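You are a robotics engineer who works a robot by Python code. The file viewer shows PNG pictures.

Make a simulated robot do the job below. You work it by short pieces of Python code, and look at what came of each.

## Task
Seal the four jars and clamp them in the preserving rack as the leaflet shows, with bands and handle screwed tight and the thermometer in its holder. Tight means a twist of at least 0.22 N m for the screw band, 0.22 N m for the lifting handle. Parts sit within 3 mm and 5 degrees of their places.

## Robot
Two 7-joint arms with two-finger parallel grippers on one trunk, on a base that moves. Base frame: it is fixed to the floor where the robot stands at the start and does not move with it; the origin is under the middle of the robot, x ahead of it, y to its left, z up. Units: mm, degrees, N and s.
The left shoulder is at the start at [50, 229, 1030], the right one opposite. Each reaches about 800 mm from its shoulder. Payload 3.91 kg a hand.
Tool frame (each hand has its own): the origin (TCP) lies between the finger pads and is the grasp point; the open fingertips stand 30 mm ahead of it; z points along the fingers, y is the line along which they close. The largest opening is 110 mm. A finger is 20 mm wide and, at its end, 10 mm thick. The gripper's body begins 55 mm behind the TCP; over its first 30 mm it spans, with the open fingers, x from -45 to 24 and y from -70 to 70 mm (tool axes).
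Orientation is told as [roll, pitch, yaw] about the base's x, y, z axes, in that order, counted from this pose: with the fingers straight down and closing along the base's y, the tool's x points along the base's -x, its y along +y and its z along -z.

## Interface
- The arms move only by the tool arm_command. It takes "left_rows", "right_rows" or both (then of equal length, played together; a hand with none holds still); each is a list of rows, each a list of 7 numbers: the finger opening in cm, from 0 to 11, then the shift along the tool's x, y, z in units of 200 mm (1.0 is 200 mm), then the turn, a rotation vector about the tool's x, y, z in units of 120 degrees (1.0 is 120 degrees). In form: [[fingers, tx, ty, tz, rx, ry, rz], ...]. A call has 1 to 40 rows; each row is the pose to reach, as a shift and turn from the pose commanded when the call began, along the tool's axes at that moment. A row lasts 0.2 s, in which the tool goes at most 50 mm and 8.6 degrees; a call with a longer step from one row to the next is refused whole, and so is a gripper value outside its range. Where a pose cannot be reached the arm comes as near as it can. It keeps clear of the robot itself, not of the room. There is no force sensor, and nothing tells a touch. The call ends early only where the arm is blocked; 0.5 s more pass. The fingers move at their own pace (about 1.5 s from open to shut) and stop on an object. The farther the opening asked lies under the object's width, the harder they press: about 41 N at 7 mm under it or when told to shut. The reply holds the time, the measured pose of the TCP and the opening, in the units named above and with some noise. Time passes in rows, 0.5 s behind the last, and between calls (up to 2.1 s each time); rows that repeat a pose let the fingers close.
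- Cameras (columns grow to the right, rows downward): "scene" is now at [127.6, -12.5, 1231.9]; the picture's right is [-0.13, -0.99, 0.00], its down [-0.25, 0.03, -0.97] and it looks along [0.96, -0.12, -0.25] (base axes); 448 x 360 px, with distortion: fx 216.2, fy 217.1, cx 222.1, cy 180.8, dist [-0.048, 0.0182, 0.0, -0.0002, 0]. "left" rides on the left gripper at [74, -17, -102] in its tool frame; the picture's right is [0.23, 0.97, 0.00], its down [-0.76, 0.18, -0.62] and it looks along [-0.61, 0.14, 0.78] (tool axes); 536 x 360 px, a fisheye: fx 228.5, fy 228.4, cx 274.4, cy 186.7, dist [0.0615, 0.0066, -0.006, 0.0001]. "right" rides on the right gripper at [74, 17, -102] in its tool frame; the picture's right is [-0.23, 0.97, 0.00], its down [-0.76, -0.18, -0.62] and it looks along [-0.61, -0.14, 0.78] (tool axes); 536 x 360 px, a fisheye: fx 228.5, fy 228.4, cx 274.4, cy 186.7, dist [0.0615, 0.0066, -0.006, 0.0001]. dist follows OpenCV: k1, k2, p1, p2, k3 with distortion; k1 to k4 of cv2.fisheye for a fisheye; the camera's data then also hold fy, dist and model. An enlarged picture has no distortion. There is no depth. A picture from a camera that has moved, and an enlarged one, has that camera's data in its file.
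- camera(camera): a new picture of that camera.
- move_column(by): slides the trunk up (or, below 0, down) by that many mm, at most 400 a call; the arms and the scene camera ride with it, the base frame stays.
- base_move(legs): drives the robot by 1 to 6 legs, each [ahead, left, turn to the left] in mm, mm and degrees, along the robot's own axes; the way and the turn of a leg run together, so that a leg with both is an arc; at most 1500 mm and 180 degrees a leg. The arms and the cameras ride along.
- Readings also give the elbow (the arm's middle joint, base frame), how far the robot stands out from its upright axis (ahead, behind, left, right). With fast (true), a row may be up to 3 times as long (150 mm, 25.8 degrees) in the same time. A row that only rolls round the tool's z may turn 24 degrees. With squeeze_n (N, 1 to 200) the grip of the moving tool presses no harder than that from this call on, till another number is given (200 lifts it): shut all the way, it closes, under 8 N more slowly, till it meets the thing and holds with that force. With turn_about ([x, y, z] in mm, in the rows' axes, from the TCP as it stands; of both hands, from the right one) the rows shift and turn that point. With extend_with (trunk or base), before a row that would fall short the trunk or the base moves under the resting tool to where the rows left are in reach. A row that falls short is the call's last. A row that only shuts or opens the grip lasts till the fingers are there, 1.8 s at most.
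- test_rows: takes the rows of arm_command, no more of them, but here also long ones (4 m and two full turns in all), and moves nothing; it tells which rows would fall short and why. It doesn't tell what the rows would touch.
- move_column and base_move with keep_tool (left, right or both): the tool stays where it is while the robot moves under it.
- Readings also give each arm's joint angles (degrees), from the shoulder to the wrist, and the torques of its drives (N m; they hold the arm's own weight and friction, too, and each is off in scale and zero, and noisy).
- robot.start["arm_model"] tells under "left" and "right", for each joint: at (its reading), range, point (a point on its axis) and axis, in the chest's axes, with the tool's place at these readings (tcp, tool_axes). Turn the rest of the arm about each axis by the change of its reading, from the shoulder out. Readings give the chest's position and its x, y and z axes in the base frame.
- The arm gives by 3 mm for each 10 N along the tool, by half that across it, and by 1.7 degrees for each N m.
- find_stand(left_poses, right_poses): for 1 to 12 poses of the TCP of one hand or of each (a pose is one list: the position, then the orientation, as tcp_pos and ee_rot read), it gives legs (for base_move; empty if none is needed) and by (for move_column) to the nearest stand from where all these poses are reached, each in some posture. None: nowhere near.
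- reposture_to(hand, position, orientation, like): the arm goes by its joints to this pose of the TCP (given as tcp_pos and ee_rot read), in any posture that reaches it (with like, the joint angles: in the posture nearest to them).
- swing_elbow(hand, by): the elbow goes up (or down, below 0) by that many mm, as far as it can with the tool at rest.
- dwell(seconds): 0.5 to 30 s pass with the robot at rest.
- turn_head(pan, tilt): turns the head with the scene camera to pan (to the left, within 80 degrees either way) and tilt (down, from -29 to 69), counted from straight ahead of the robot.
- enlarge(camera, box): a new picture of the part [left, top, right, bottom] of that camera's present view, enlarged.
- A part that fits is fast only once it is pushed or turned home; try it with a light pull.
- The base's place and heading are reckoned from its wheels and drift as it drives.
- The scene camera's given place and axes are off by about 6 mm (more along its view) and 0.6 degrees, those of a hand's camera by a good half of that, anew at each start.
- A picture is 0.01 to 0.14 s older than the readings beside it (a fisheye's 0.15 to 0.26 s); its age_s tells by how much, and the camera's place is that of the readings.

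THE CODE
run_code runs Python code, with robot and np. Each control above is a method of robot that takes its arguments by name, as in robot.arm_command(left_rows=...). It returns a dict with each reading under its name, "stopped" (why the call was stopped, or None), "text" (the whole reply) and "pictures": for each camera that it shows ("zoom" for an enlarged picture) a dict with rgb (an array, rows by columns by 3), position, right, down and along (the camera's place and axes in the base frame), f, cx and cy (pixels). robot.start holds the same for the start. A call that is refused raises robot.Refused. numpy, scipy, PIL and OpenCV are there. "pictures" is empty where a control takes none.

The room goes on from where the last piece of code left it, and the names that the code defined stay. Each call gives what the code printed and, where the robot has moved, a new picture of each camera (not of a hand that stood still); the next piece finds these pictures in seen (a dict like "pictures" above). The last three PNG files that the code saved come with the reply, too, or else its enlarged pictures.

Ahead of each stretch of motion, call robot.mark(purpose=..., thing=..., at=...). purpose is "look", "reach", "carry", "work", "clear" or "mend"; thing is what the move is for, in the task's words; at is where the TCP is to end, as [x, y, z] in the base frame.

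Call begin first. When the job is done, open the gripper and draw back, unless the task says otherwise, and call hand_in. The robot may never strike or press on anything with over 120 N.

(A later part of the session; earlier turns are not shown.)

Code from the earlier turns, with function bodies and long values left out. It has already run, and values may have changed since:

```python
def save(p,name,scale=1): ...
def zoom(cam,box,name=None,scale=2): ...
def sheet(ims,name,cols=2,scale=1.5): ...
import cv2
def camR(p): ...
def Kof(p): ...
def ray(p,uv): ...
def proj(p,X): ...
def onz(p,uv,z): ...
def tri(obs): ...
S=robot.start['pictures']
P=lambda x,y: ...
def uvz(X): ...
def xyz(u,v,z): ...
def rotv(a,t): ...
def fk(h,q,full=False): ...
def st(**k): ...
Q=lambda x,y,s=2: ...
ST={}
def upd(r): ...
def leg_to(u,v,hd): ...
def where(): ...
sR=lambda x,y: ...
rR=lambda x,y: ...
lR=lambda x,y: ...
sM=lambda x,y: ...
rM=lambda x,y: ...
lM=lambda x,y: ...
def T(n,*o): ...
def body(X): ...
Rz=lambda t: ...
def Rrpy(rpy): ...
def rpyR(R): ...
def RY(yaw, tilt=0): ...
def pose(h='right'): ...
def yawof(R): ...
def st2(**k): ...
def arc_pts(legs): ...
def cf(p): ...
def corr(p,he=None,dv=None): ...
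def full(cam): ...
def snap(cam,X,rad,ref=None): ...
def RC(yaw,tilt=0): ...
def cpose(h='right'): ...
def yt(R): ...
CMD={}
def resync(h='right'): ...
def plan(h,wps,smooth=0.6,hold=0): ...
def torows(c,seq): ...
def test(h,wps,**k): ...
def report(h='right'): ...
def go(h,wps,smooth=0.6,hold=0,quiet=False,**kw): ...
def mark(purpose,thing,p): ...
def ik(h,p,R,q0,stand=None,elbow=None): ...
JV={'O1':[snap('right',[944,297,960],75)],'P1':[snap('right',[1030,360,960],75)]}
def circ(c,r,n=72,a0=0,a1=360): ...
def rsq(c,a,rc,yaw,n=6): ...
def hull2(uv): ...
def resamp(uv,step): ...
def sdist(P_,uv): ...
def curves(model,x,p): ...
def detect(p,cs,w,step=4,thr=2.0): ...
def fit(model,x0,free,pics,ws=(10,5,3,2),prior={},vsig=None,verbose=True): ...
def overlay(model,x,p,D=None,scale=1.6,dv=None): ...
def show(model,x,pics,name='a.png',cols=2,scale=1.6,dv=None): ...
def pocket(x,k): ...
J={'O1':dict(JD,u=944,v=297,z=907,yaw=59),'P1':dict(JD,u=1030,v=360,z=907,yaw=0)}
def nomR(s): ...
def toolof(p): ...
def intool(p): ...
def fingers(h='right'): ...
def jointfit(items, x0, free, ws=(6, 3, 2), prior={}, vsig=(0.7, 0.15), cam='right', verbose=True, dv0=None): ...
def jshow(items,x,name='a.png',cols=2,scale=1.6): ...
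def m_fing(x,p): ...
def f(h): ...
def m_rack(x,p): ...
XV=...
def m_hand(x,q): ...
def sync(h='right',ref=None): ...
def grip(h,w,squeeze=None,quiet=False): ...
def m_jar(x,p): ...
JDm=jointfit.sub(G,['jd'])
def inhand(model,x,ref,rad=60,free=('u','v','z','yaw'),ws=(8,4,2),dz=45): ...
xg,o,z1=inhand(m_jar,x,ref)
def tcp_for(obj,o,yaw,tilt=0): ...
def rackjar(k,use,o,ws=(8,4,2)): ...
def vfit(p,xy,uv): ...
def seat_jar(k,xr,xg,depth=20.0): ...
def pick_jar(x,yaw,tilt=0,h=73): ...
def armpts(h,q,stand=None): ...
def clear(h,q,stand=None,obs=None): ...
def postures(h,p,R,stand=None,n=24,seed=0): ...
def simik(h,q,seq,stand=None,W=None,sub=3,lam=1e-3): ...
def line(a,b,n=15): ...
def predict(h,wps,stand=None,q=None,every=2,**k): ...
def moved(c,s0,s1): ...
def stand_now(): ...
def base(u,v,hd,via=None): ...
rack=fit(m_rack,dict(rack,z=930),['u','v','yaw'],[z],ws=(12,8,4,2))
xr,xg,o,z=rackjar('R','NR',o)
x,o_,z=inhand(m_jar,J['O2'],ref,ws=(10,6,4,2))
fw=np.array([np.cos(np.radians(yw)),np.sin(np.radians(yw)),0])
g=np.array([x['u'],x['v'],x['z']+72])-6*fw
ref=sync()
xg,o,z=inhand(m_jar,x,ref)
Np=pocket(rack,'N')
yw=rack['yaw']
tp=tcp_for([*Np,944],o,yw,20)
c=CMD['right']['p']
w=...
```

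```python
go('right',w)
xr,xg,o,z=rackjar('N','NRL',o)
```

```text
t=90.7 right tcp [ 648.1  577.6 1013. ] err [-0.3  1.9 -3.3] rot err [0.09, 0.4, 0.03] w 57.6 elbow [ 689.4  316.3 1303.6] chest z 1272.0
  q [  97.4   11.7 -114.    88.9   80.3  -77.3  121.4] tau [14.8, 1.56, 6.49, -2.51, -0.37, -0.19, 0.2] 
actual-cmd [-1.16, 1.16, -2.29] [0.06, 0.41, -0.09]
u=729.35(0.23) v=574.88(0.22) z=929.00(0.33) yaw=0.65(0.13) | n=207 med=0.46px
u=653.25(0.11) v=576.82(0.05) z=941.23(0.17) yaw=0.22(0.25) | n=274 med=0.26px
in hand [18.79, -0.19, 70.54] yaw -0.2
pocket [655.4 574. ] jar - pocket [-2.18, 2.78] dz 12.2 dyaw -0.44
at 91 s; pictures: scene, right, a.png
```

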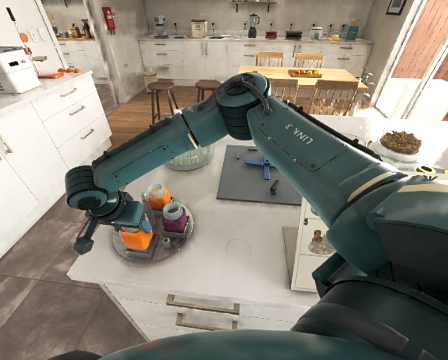

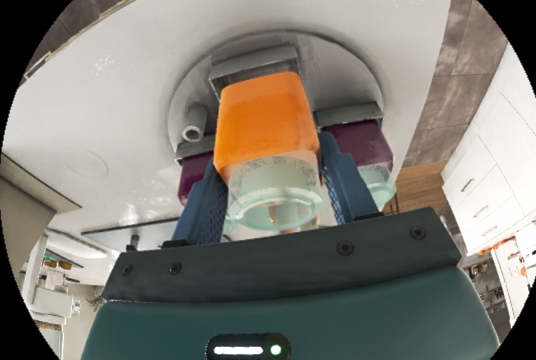

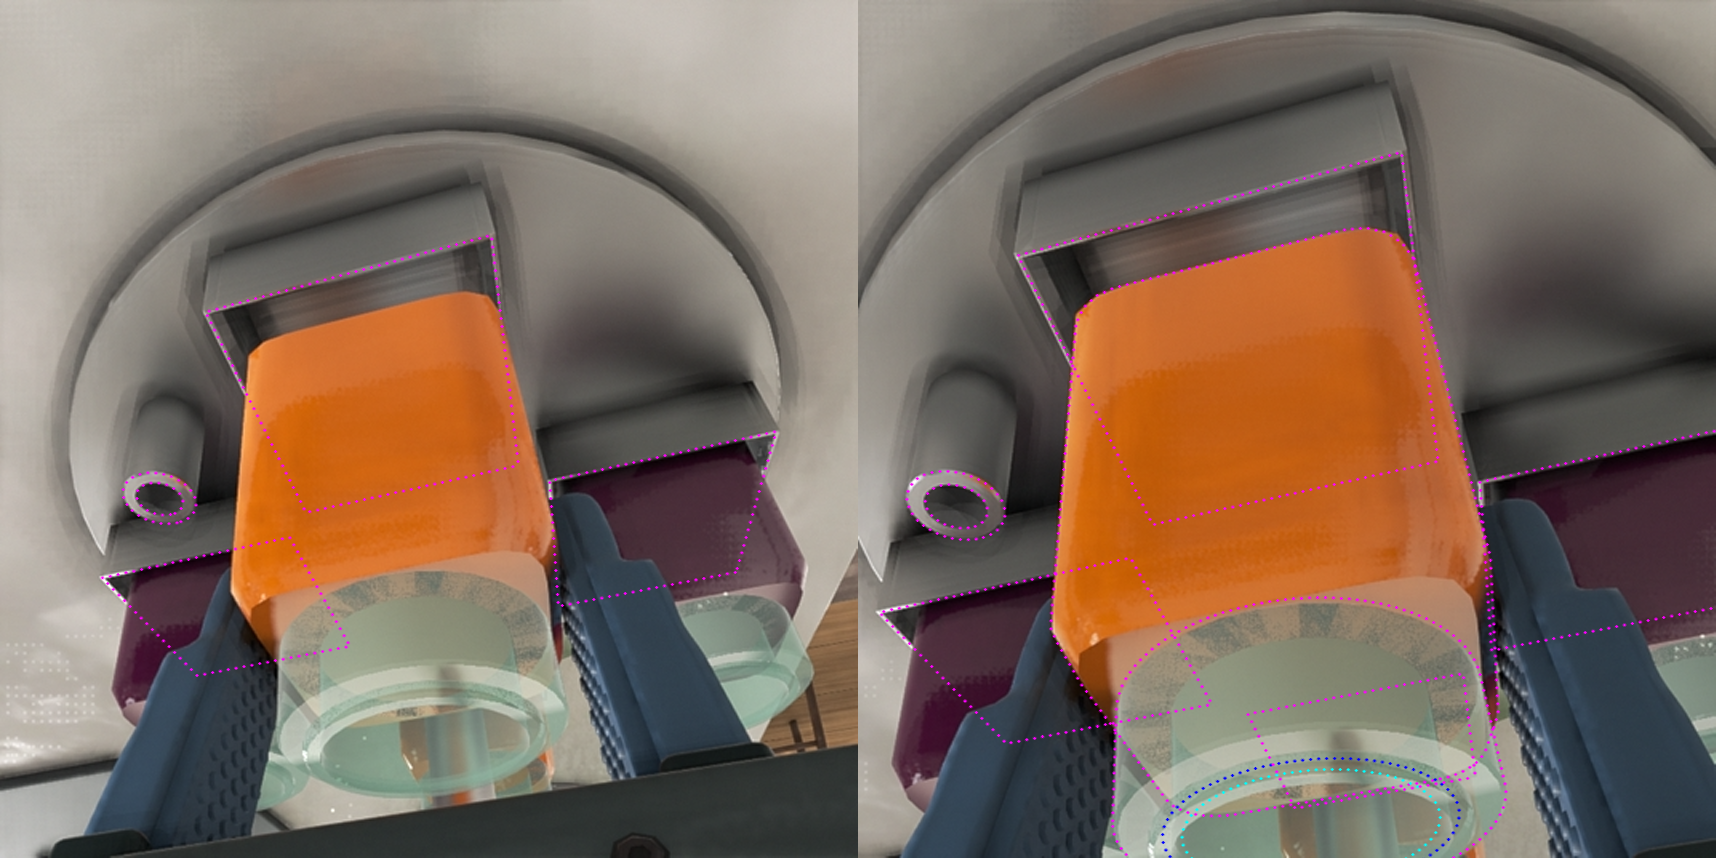

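```python
seat_jar('N',xr,xg,22.8)
xr,xg,o,z=rackjar('N','NRL',o)
```

```text
t=92.9 right tcp [650.3 572.9 981.1] err [ 0.8 -1.2  2.1] rot err [-0.09, -0.41, -0.06] w 57.6 elbow [ 688.9  317.5 1283. ] chest z 1272.0
  q [  93.8   11.4 -115.7   87.6   76.8  -75.1  122.1] tau [12.22, 0.22, 4.81, -1.55, -0.04, -0.12, 0.18] 
actual-cmd [1.07, -0.7, 2.75] [-0.09, -0.42, -0.08]
u=728.89(0.25) v=574.95(0.22) z=931.04(0.24) yaw=0.57(0.14) | n=222 med=0.40px
u=656.86(0.13) v=573.33(0.06) z=909.37(0.13) yaw=0.65(0.31) | n=237 med=0.22px
in hand [18.83, -0.03, 70.12] yaw 0.0
pocket [655.  574.2] jar - pocket [1.89, -0.88] dz -21.7 dyaw 0.07
at 93 s; pictures: scene, right, a.png
```

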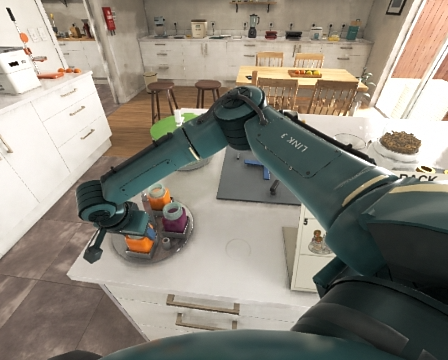

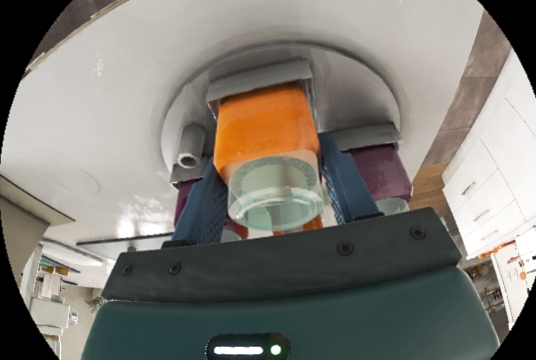

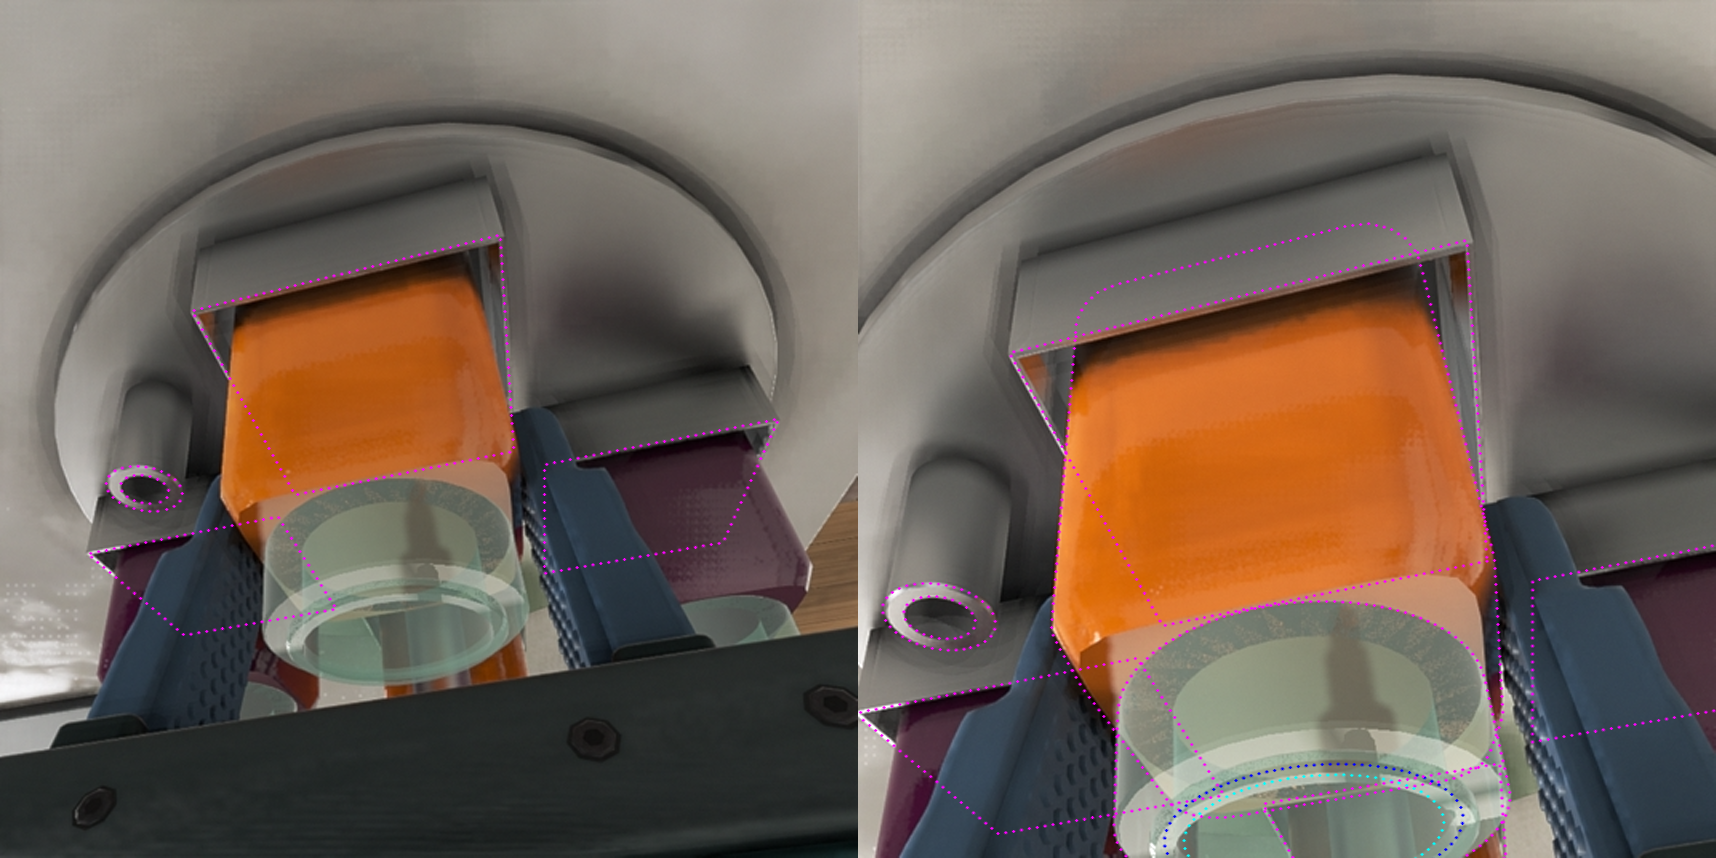

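```python
mark('clear','orange jar in the near pocket',[610,540,1135])
grip('right',78,quiet=True)
c=CMD['right']['p']
w=[dict(p=c+[-25,0,80],v=140),dict(p=[610,540,1135],yaw=50,tilt=0,w=66)]
predict('right',w);go('right',w)
ref=sync()
z=snap('right',[728,576,960],135,ref);z['use']='RNLF'
xr=fit(m_rack,dict(rack,z=930),['u','v','yaw'],[z],ws=(6,4,2))
JP={}
for k in 'FLNR':
    C=pocket(xr,k);zz=snap('right',[*C,975],48,ref)
    JP[k]=fit(m_jar,dict(JDm,u=C[0],v=C[1],z=xr['z']-21.8,yaw=xr['yaw']),['u','v'],[zz],ws=(8,4,2));print(k,np.round([JP[k]['u']-C[0],JP[k]['v']-C[1]],2).tolist())
show(lambda x,p:m_rack(xr,p),{},[z],cols=1)
print('floor things',uvz(onz(S['right'],[(80,95),(62,20),(20,125)],0)))
```

```text
rows 13 min clearance [124 312] at row [ 0 10] max err 0.0 end q [104.4  23.3 -98.5  96.4 102.9 -85.9  63.9] end clear [132 312]
t=96.6 right tcp [ 610.9  540.3 1133.7] err [ 0.9  0.3 -1.3] rot err [-0.09, 0.21, -0.0] w 65.7 elbow [ 712.6  256.9 1340.8] chest z 1271.6
  q [104.6  23.4 -98.9  96.3 103.2 -85.7  63.8] tau [12.63, 0.56, 6.07, -2.4, 0.13, 0.05, 0.11] 
actual-cmd [-0.07, 0.11, -2.09] [-0.16, 0.15, -0.1]
u=728.08(0.15) v=574.44(0.13) yaw=0.49(0.11) | n=292 med=0.49px
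u=802.38(0.11) v=576.03(0.08) | n=94 med=0.51px
F [0.38, 0.96]
u=727.33(0.05) v=649.38(0.05) | n=315 med=0.42px
L [-0.12, 1.03]
u=655.63(0.04) v=573.44(0.03) | n=338 med=0.24px
N [1.46, -0.36]
u=728.60(0.05) v=501.50(0.04) | n=279 med=0.41px
R [-0.12, 0.98]
floor things [[  548.3 -1350.9     0. ]
 [   61.  -1315.1     0. ]
 [  609.6 -2187.4     0. ]]
at 97 s; pictures: scene, right, a.png
```

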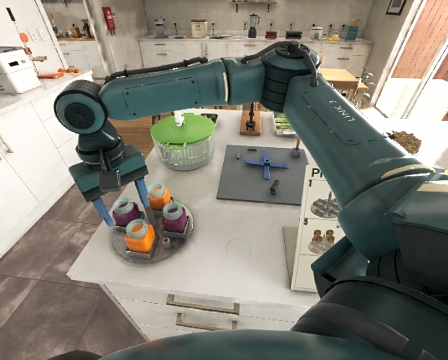

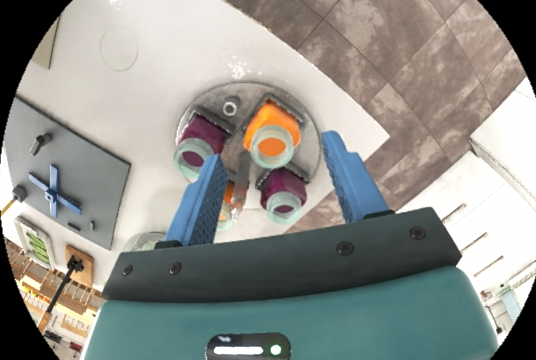

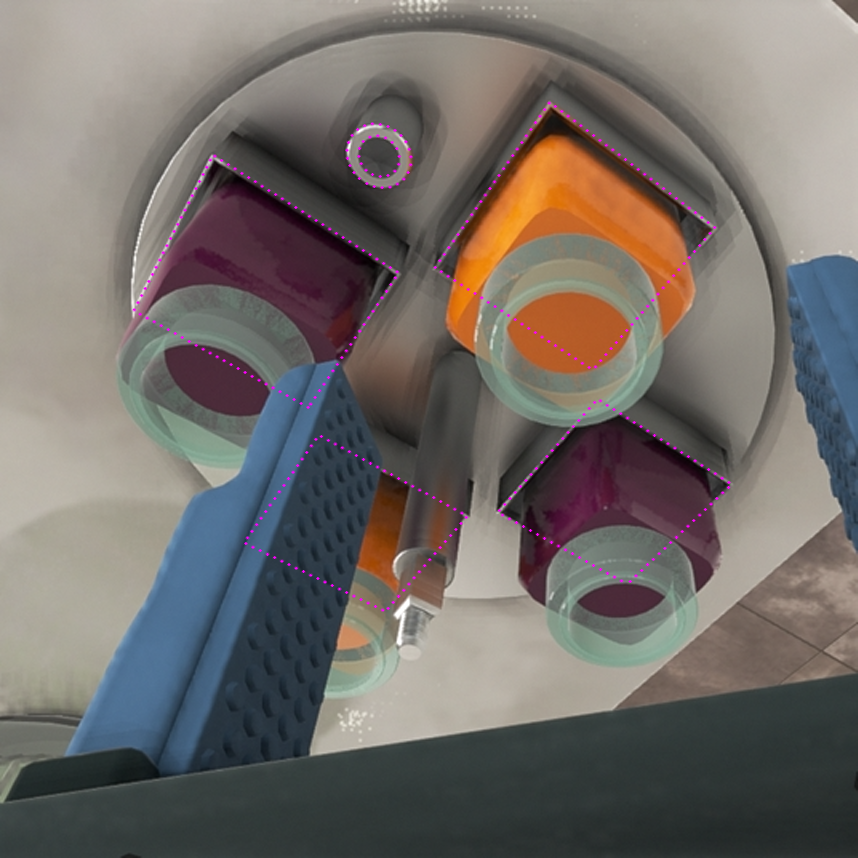

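```python
rack.update(u=728.2,v=575.0,yaw=0.55,z=930)
mark('reach','rubber rings',[845,-490,945])
base(239,-480,55)
ref=sync()
M=[snap('right',[900,-480,920],150,ref)]
sref=full('scene')
save(M[0],'a.png',1.8)
```

```text
legs [[-572.3, -503.0, 12.8]] max u 239.0
stand [ 232.4 -478.1   54.6] (array([ 234.1, -480.9]), 54.8) None
actual-cmd [0.24, 0.71, -0.54] [0.07, 0.12, -0.01]
at 102 s; pictures: scene, right, left, a.png
```

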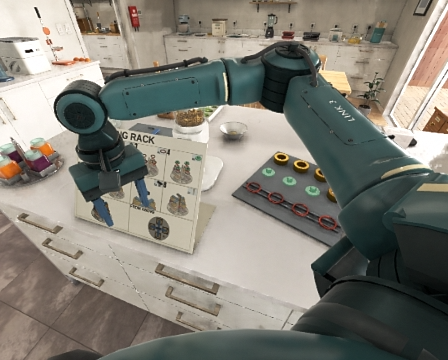

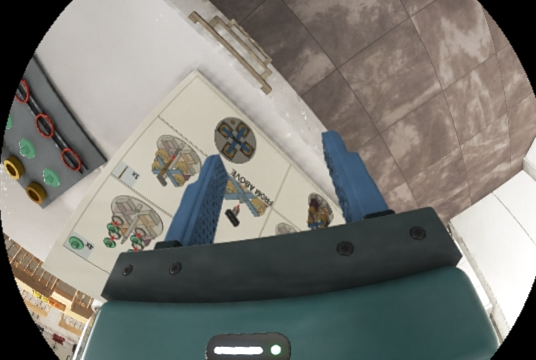

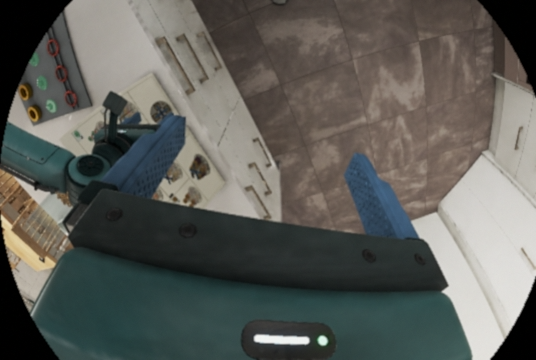

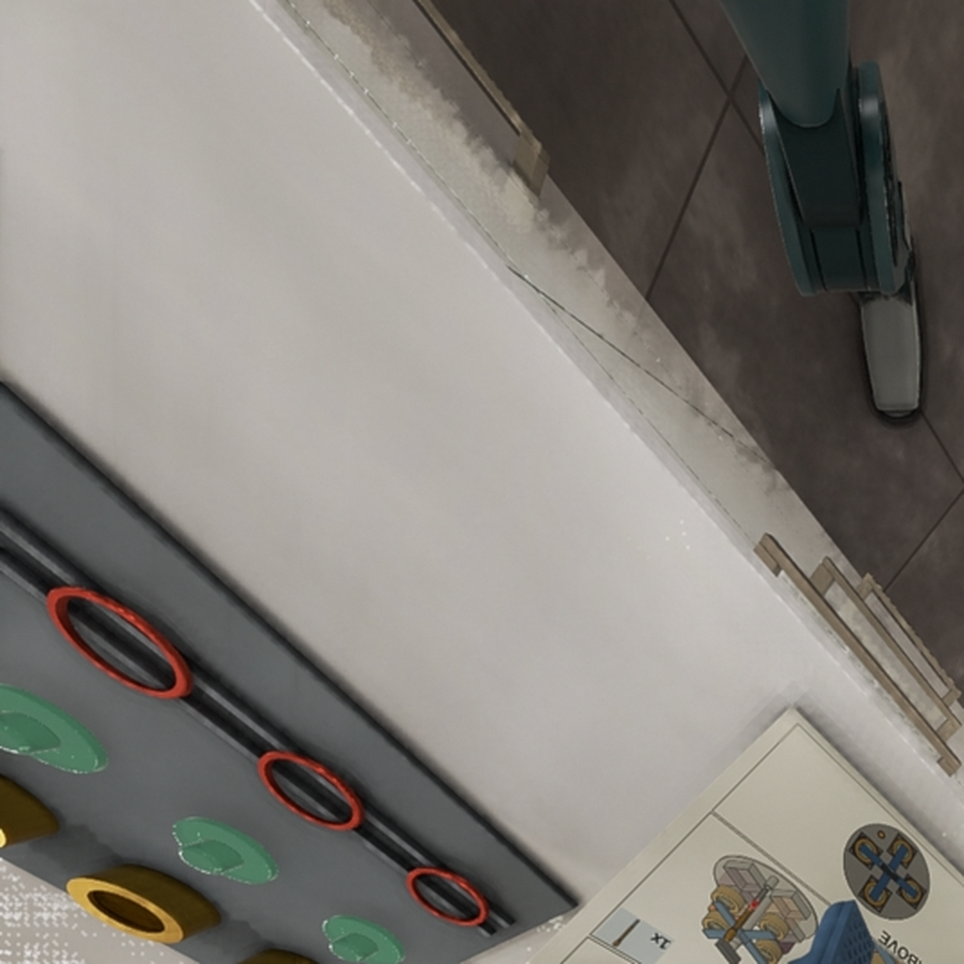

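```python
mz=corr(M[0]);sz=snap('scene',[950,-480,915],200,sref);save(sz,'a.png',3)
RG=[onz(mz,Q(*uv,1.8),918) for uv in [(447,896),(310,790),(119,641)]];print(np.array(RG))
print('edge',onz(mz,[Q(262,0,1.8),Q(515,285,1.8),Q(760,570,1.8)],902))
print('leaflet corner',onz(mz,Q(792,708,1.8),905),onz(corr(ref),(44,263),1165))
print('mat',onz(mz,[Q(578,905,1.8),Q(0,382,1.8)],905))
for n,uv,z in [('r',(253,187),918),('r',(275,198),918),('r',(300,210),918),('r',(327,222),918),('lid',(268,171),912),('lid',(289,180),912),('lid',(312,191),912),('band',(281,157),930),('band',(301,164),930)]: print(n,onz(sref,uv,z))
```

```text
[[ 905.5 -332.3  918. ]
 [ 879.  -415.5  918. ]
 [ 851.7 -498.6  918. ]]
edge [[ 561.  -483.9  902. ]
 [ 558.9 -407.2  902. ]
 [ 558.9 -287.9  902. ]]
leaflet corner [ 599.8 -236.2  905. ] [ 724.4 -228.8 1165. ]
mat [[ 851.9 -265.2  905. ]
 [ 762.7 -546.5  905. ]]
r [ 914.3 -333.3  918. ]
r [ 884.8 -416.6  918. ]
r [ 857.1 -501.3  918. ]
r [ 834.2 -583.4  918. ]
lid [1034.2 -366.   912. ]
lid [1005.8 -451.1  912. ]
lid [ 971.3 -535.9  912. ]
band [1123.9 -401.7  930. ]
band [1100.9 -484.5  930. ]
at 102 s; pictures: a.png
```

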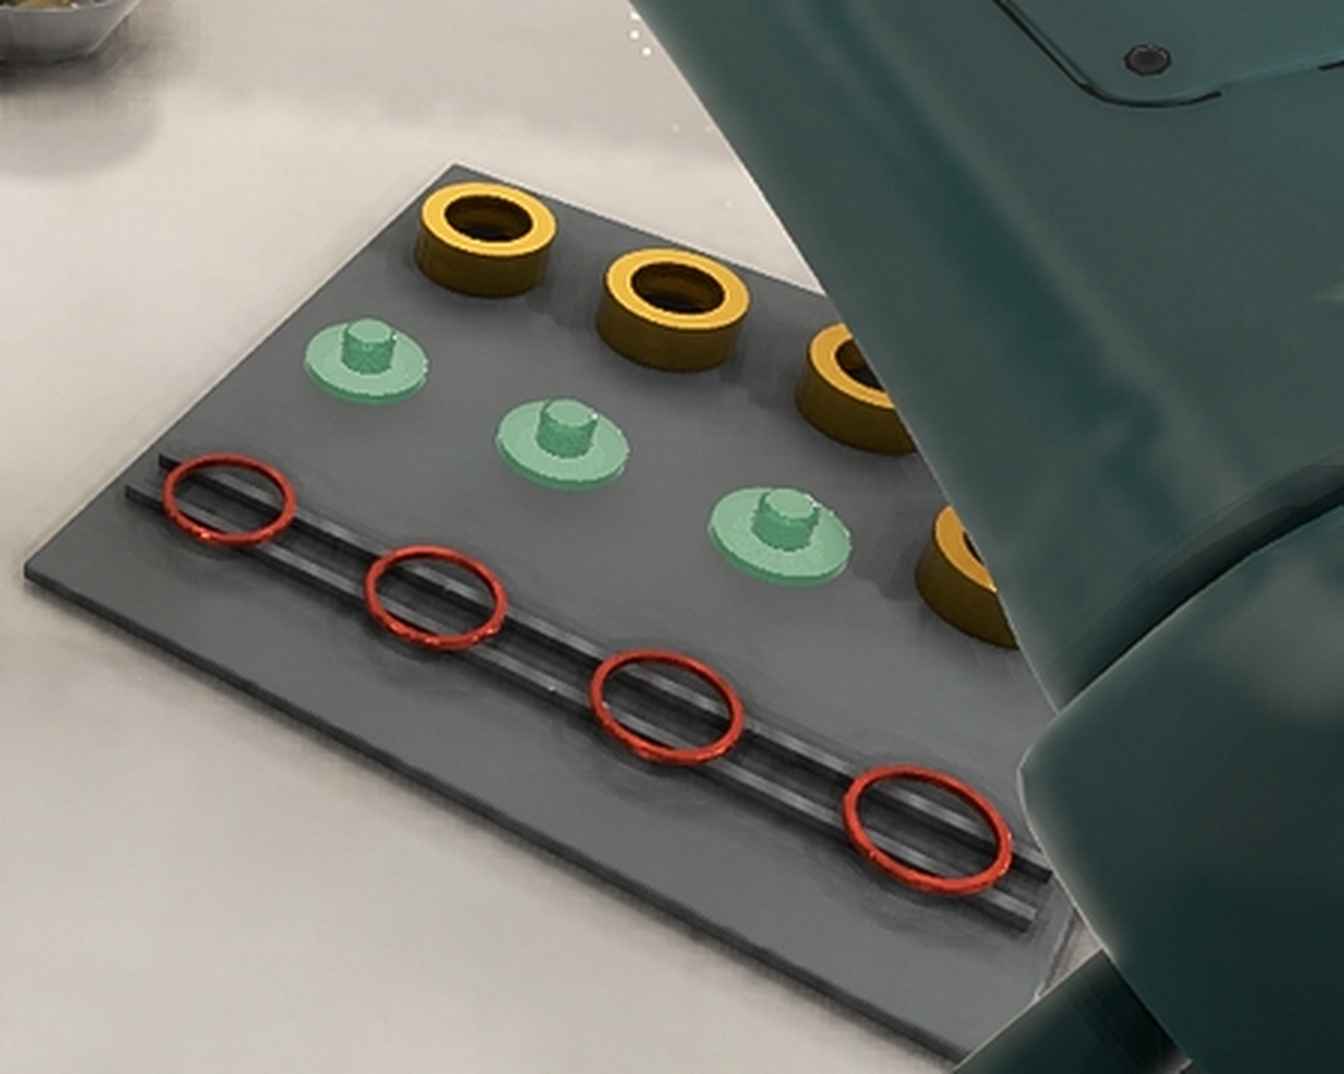

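```python
LEAF=np.array([[u,v,905+(u-595)*260/154] for u in np.linspace(595,749,20) for v in np.linspace(-245,200,45)])
mark('reach','rubber ring',[905,-332,945])
w=[dict(p=[630,-370,1133]),dict(p=[860,-390,1080],yaw=72,w=66),dict(p=[905,-332,1010],v=150)]
predict('right',w+[dict(p=[905,-332,945])]);print(test('right',w+[dict(p=[905,-332,945])]))
go('right',w)
ref=sync()
z=snap('right',[905,-332,918],38,ref);RV=[z];save(z,'a.png',2)
```

```text
rows 21 min clearance [69 80] at row [10 18] max err 0.0 end q [  85.2   57.5 -109.8   66.    97.6  -67.4   -9.9] end clear [131  80]
(21, 'every row is in reach')
t=105.8 right tcp [ 905.8 -333.6 1008.9] err [ 0.8 -1.6 -1.1] rot err [-0.02, 0.22, -0.2] w 65.7 elbow [ 758.7 -586.3 1272.9] chest z 1270.1
  q [  93.    60.6 -108.5   70.4   97.   -75.9   -8.4] tau [10.86, -0.01, 5.2, -1.56, 0.05, 0.12, 0.1] 
actual-cmd [0.61, -0.12, 0.55] [0.09, 0.12, -0.28]
at 106 s; pictures: scene, right, a.png
```

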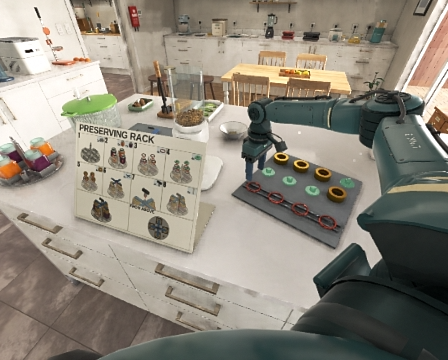

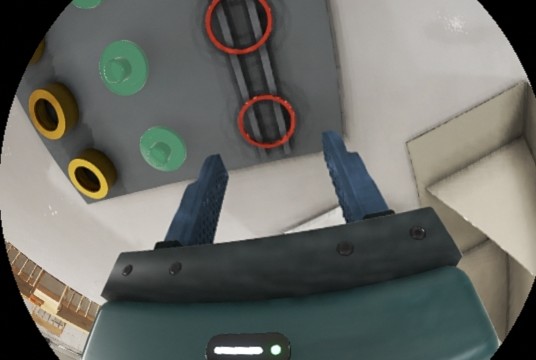

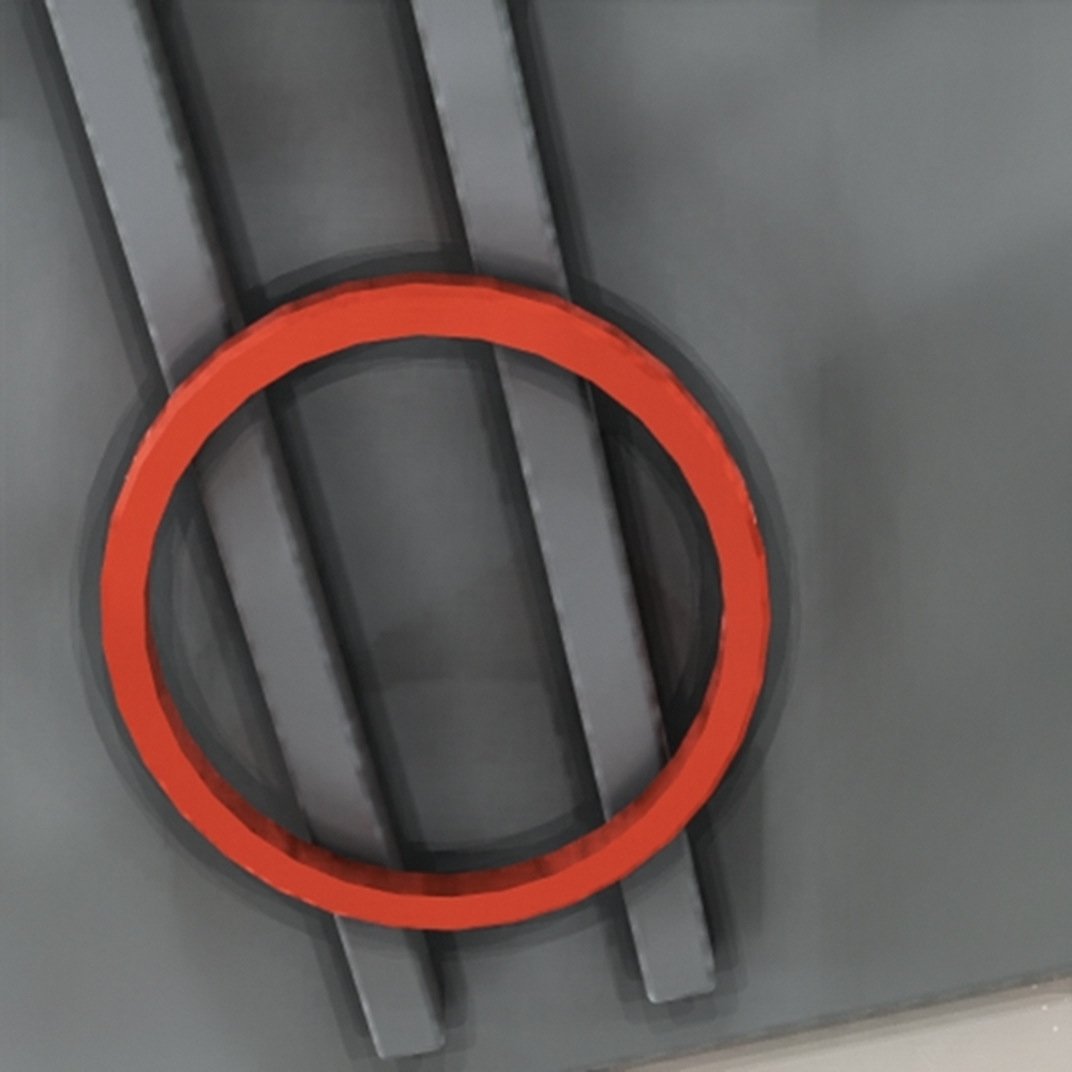

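```python
def arcs(c,r,p,near,half=80):
    d=np.asarray(p['position'])[:2]-np.asarray(c)[:2];a=np.degrees(np.arctan2(d[1],d[0]))+(0 if near else 180);return circ(c,r,36,a-half,a+half)
def m_ring(x,p):
    c0=[x['u'],x['v'],x['z']];c1=[x['u'],x['v'],x['z']+x['h']]
    return [dict(X=np.vstack([circ(c0,x['ro']),circ(c1,x['ro'])]),hull=True,thr=8),dict(X=arcs(c1,x['ri'],p,True),thr=8,col=(0,255,255)),dict(X=arcs(c0,x['ri'],p,False),thr=8,col=(255,255,0))]
X=onz(corr(RV[0]),Q(435,605,2),917);print(X)
ring=dict(u=X[0],v=X[1],z=915,h=4,ro=25,ri=22)
ring=fit(m_ring,ring,['u','v','ro','ri','h'],RV,ws=(10,5,3,2))
ring=fit(m_ring,ring,['u','v','z','ro','ri','h'],RV+M,ws=(8,5,3,2),vsig=(.7,.1));print(np.round(fit.dv,2).tolist())
i1=overlay(m_ring,ring,RV[0],dv=fit.dv[0]);i2=overlay(m_ring,ring,M[0],dv=fit.dv[1])
sheet([i1,i2],'a.png',scale=1)
LV=[snap('right',[1028,-366,912],38,ref),snap('right',[1000,-451,912],38,ref)];BV=[snap('right',[1118,-400,920],42,ref),snap('right',[1095,-484,920],42,ref)]
sheet(LV+BV,'b.png',scale=1.3)
```

```text
[ 910.1 -333.8  917. ]
u=910.98(0.04) v=-332.37(0.05) ro=25.36(0.05) ri=22.00(0.03) h=3.22(0.23) | n=449 med=0.24px
u=910.91(0.93) v=-332.43(0.78) z=915.40(1.64) ro=25.32(0.23) ri=21.96(0.20) h=3.19(0.24) | n=496 med=0.24px
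[[0.0, -0.08, -0.03, -0.04, 0.0, 0.0], [0.01, 0.08, 0.03, -0.01, 0.01, -0.01]]
at 106 s; pictures: a.png, b.png
```

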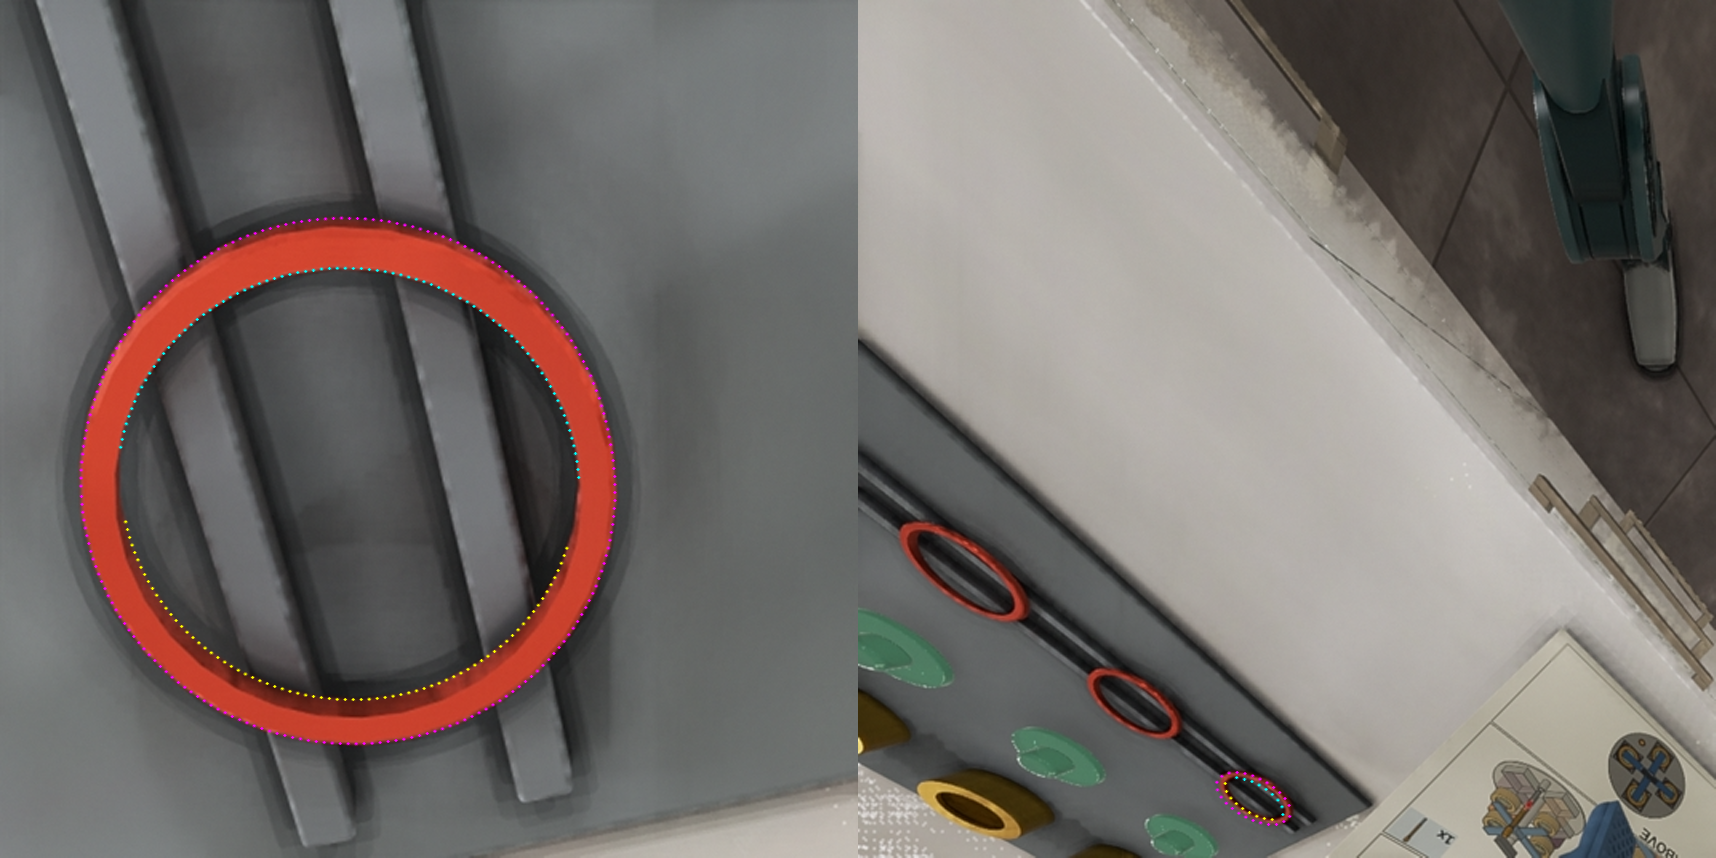

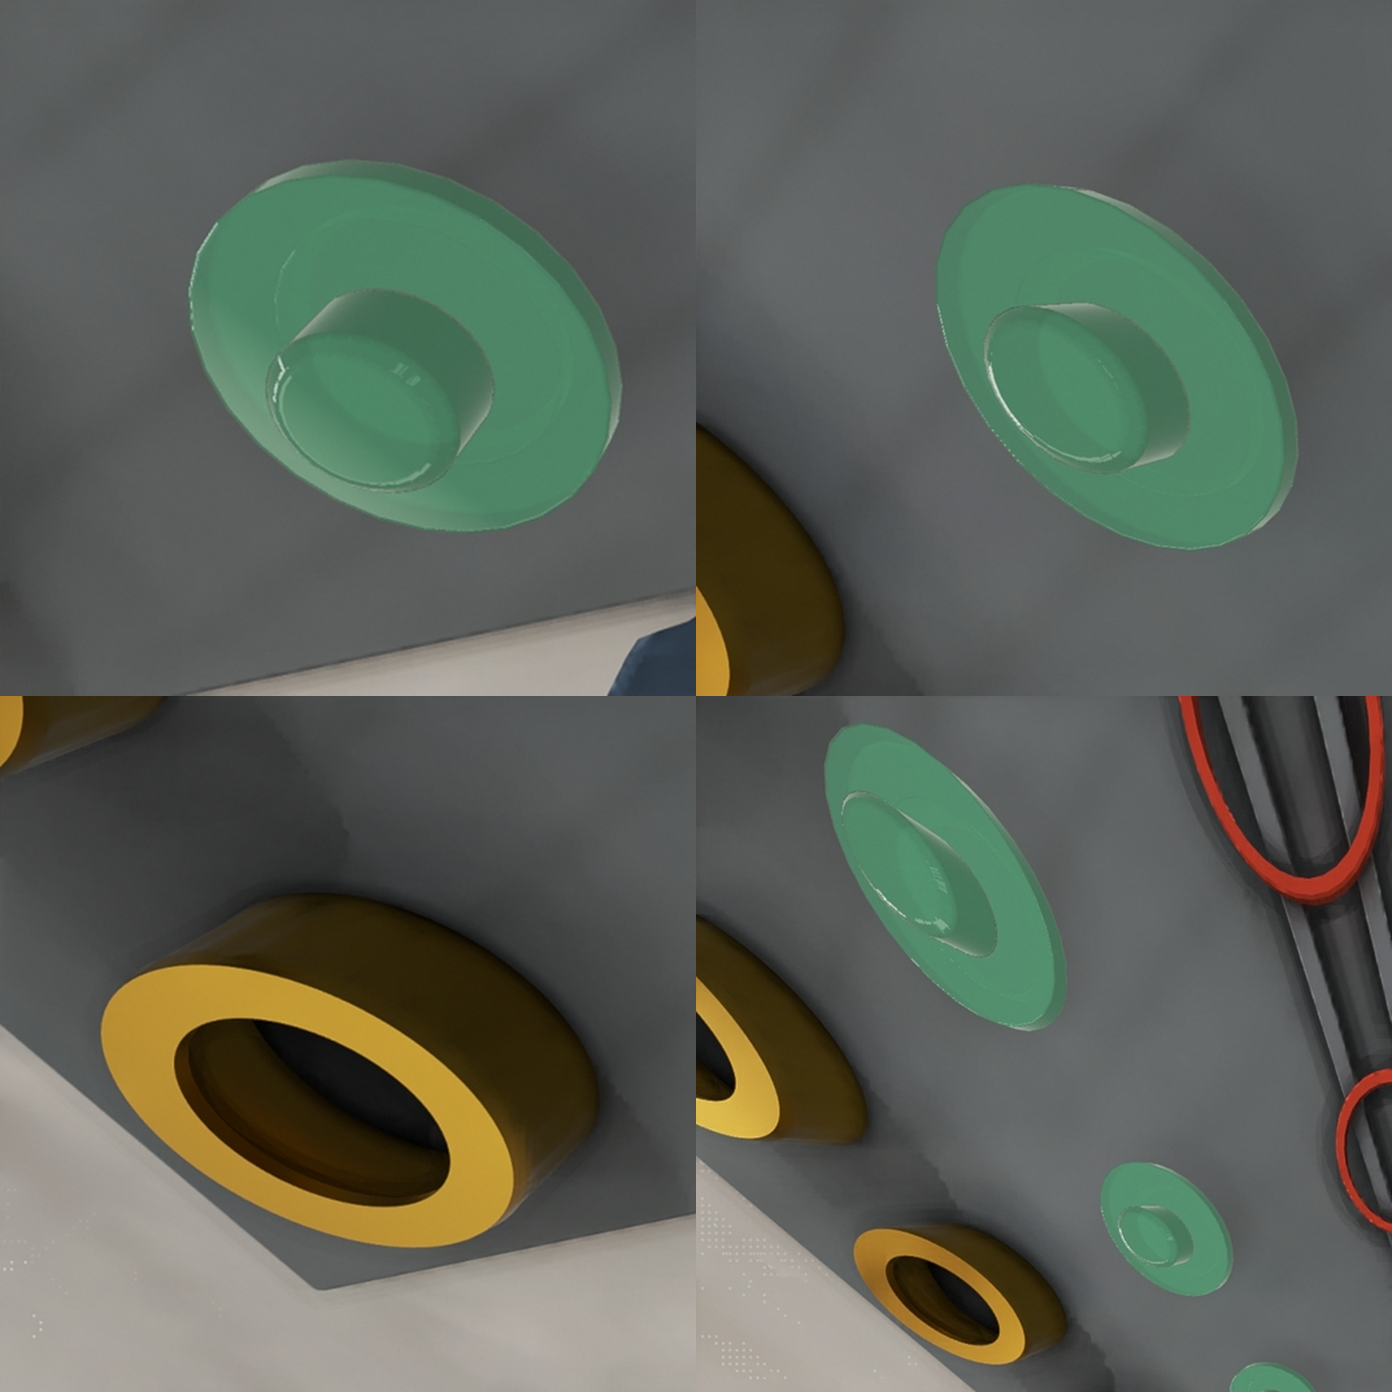

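```python
def enh(p,scale=2,clip=3):
    im=cv2.resize(np.asarray(p['rgb'] if isinstance(p,dict) else p).astype(np.uint8),None,fx=scale,fy=scale,interpolation=cv2.INTER_CUBIC)
    lab=cv2.cvtColor(im,cv2.COLOR_RGB2LAB);lab[...,0]=cv2.createCLAHE(clip,(4,4)).apply(lab[...,0]);return cv2.cvtColor(lab,cv2.COLOR_LAB2RGB)
a=enh(JV['O2'][0],4.5)[900:2050,600:1850];b=enh(JV['O1'][2],3.4)[700:1680,400:1400]
sheet([a,b],'a.png',scale=0.8)
sheet([enh(z1,2.6)[550:1400,250:1150],enh(JV['P2'][0],2)[0:850,100:1000]],'b.png',scale=1)
```

```text
at 106 s; pictures: a.png, b.png
```

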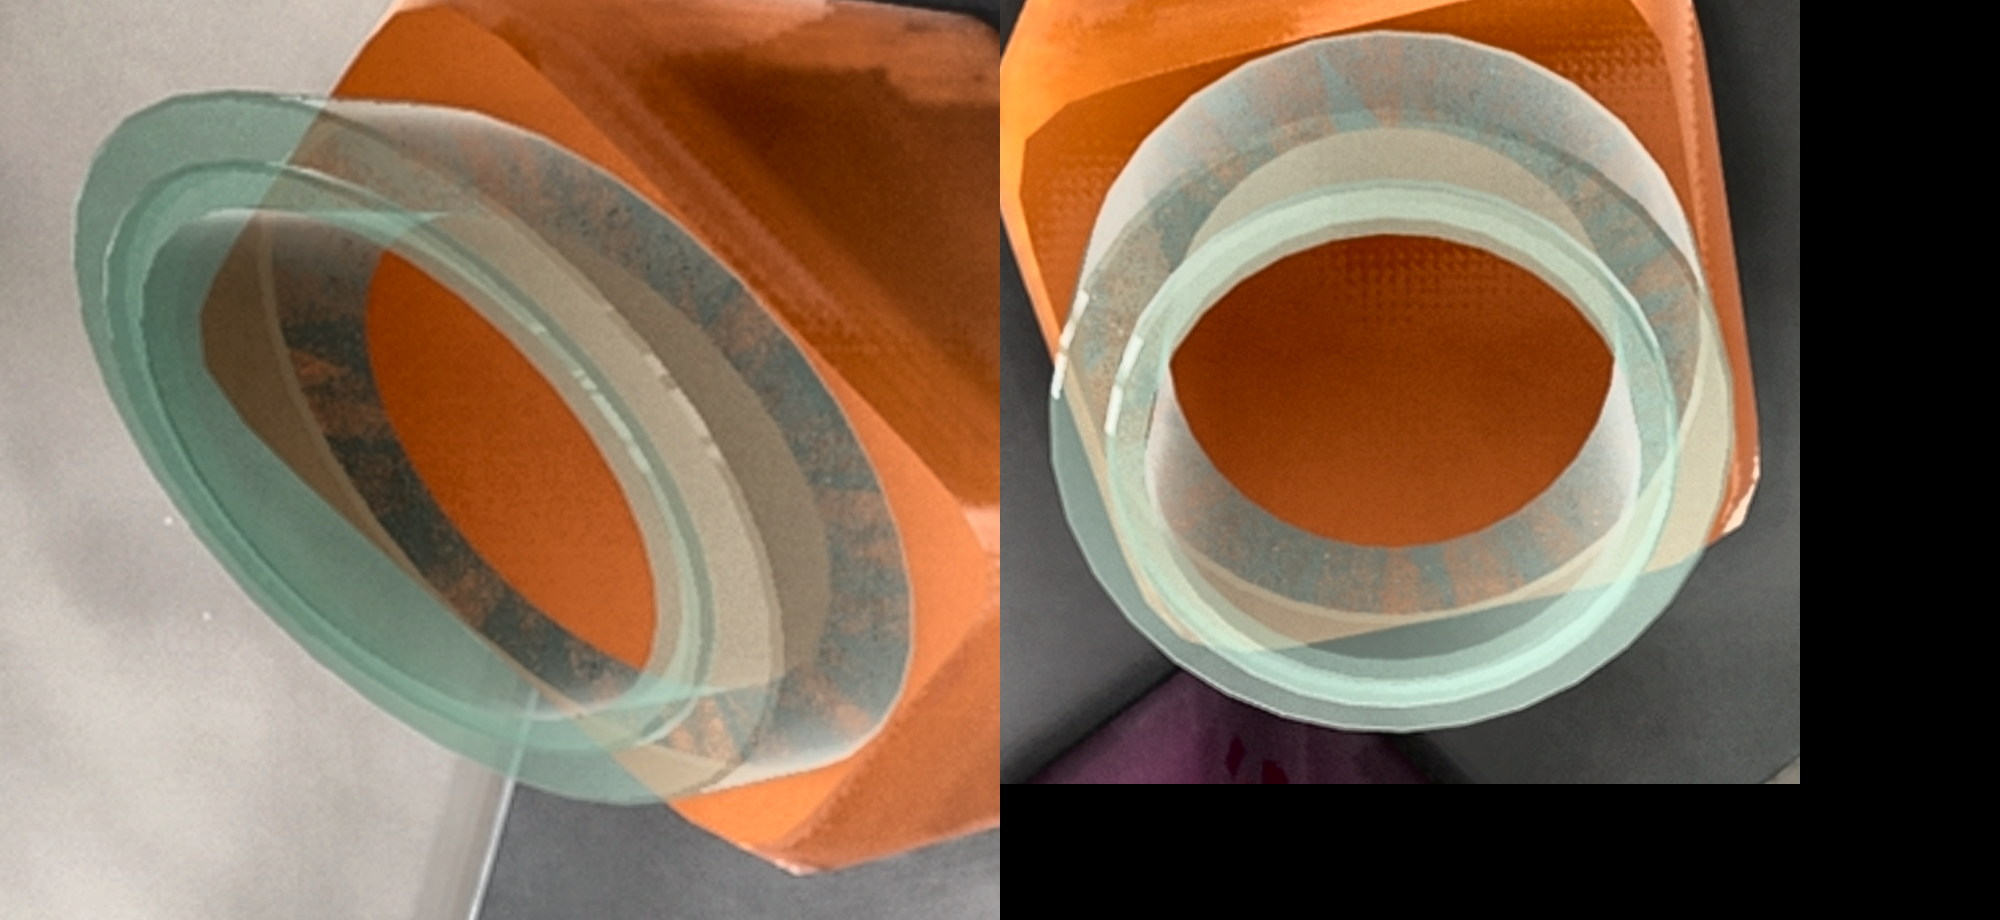

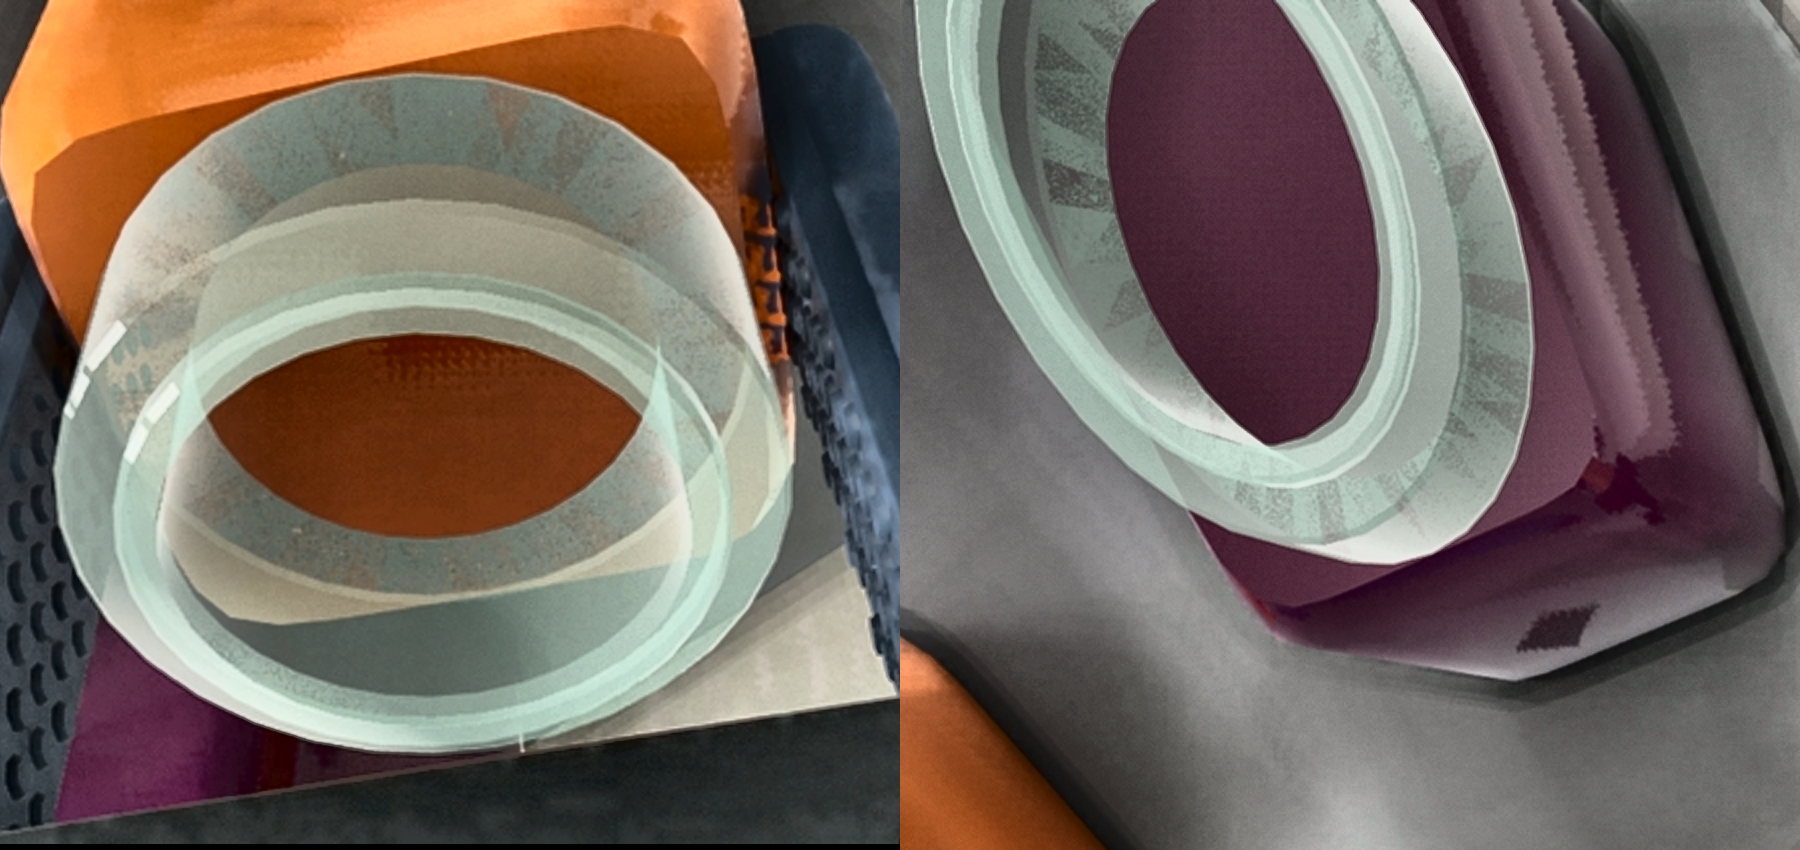

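```python
JDm.update(rl=21.2,ri=17.9,hl=89.3)
RD=dict(ro=25.36,ri=22.0,h=3.4)
def meas(model,x,ref,rad,free=('u','v','z'),ws=(8,4,2),dz=0,verbose=True):
    z=snap(ref['cam'],[x['u'],x['v'],x['z']+dz],rad,ref);xg=fit(model,x,list(free),[z],ws=ws,verbose=verbose)
    p,R=toolof(ref);o=R.T@(np.array([xg['u'],xg['v'],xg['z']])-p);print('  in tool',np.round(o,2).tolist());return xg,o,z
ring=fit(m_ring,dict(ring,**RD),['u','v','z'],RV,ws=(4,2))
go('right',[dict(p=[ring['u'],ring['v'],ring['z']+29.3],yaw=72,tilt=0,v=70)])
ref=sync()
xg,o,z=meas(m_ring,ring,ref,40,ws=(16,8,4,2))
show(m_ring,xg,[z],cols=1,scale=2)
```

```text
u=910.99(0.04) v=-332.36(0.05) z=914.88(0.14) | n=450 med=0.25px
t=107.7 right tcp [ 910.1 -333.6  945.2] err [-0.9 -1.3  1. ] rot err [-0.09, -0.29, 0.4] w 65.7 elbow [ 757.6 -564.3 1246.5] chest z 1270.1
  q [  84.2   57.4 -107.9   64.5   97.   -68.1  -11.3] tau [11.62, 0.88, 4.96, -1.82, 0.03, 0.11, 0.16] 
actual-cmd [-0.18, -1.3, 1.36] [-0.02, -0.24, 0.24]
u=910.80(0.04) v=-333.23(0.05) z=913.13(0.11) | n=426 med=0.29px
  in tool [-0.37, 0.28, 32.4]
at 108 s; pictures: scene, right, a.png
```

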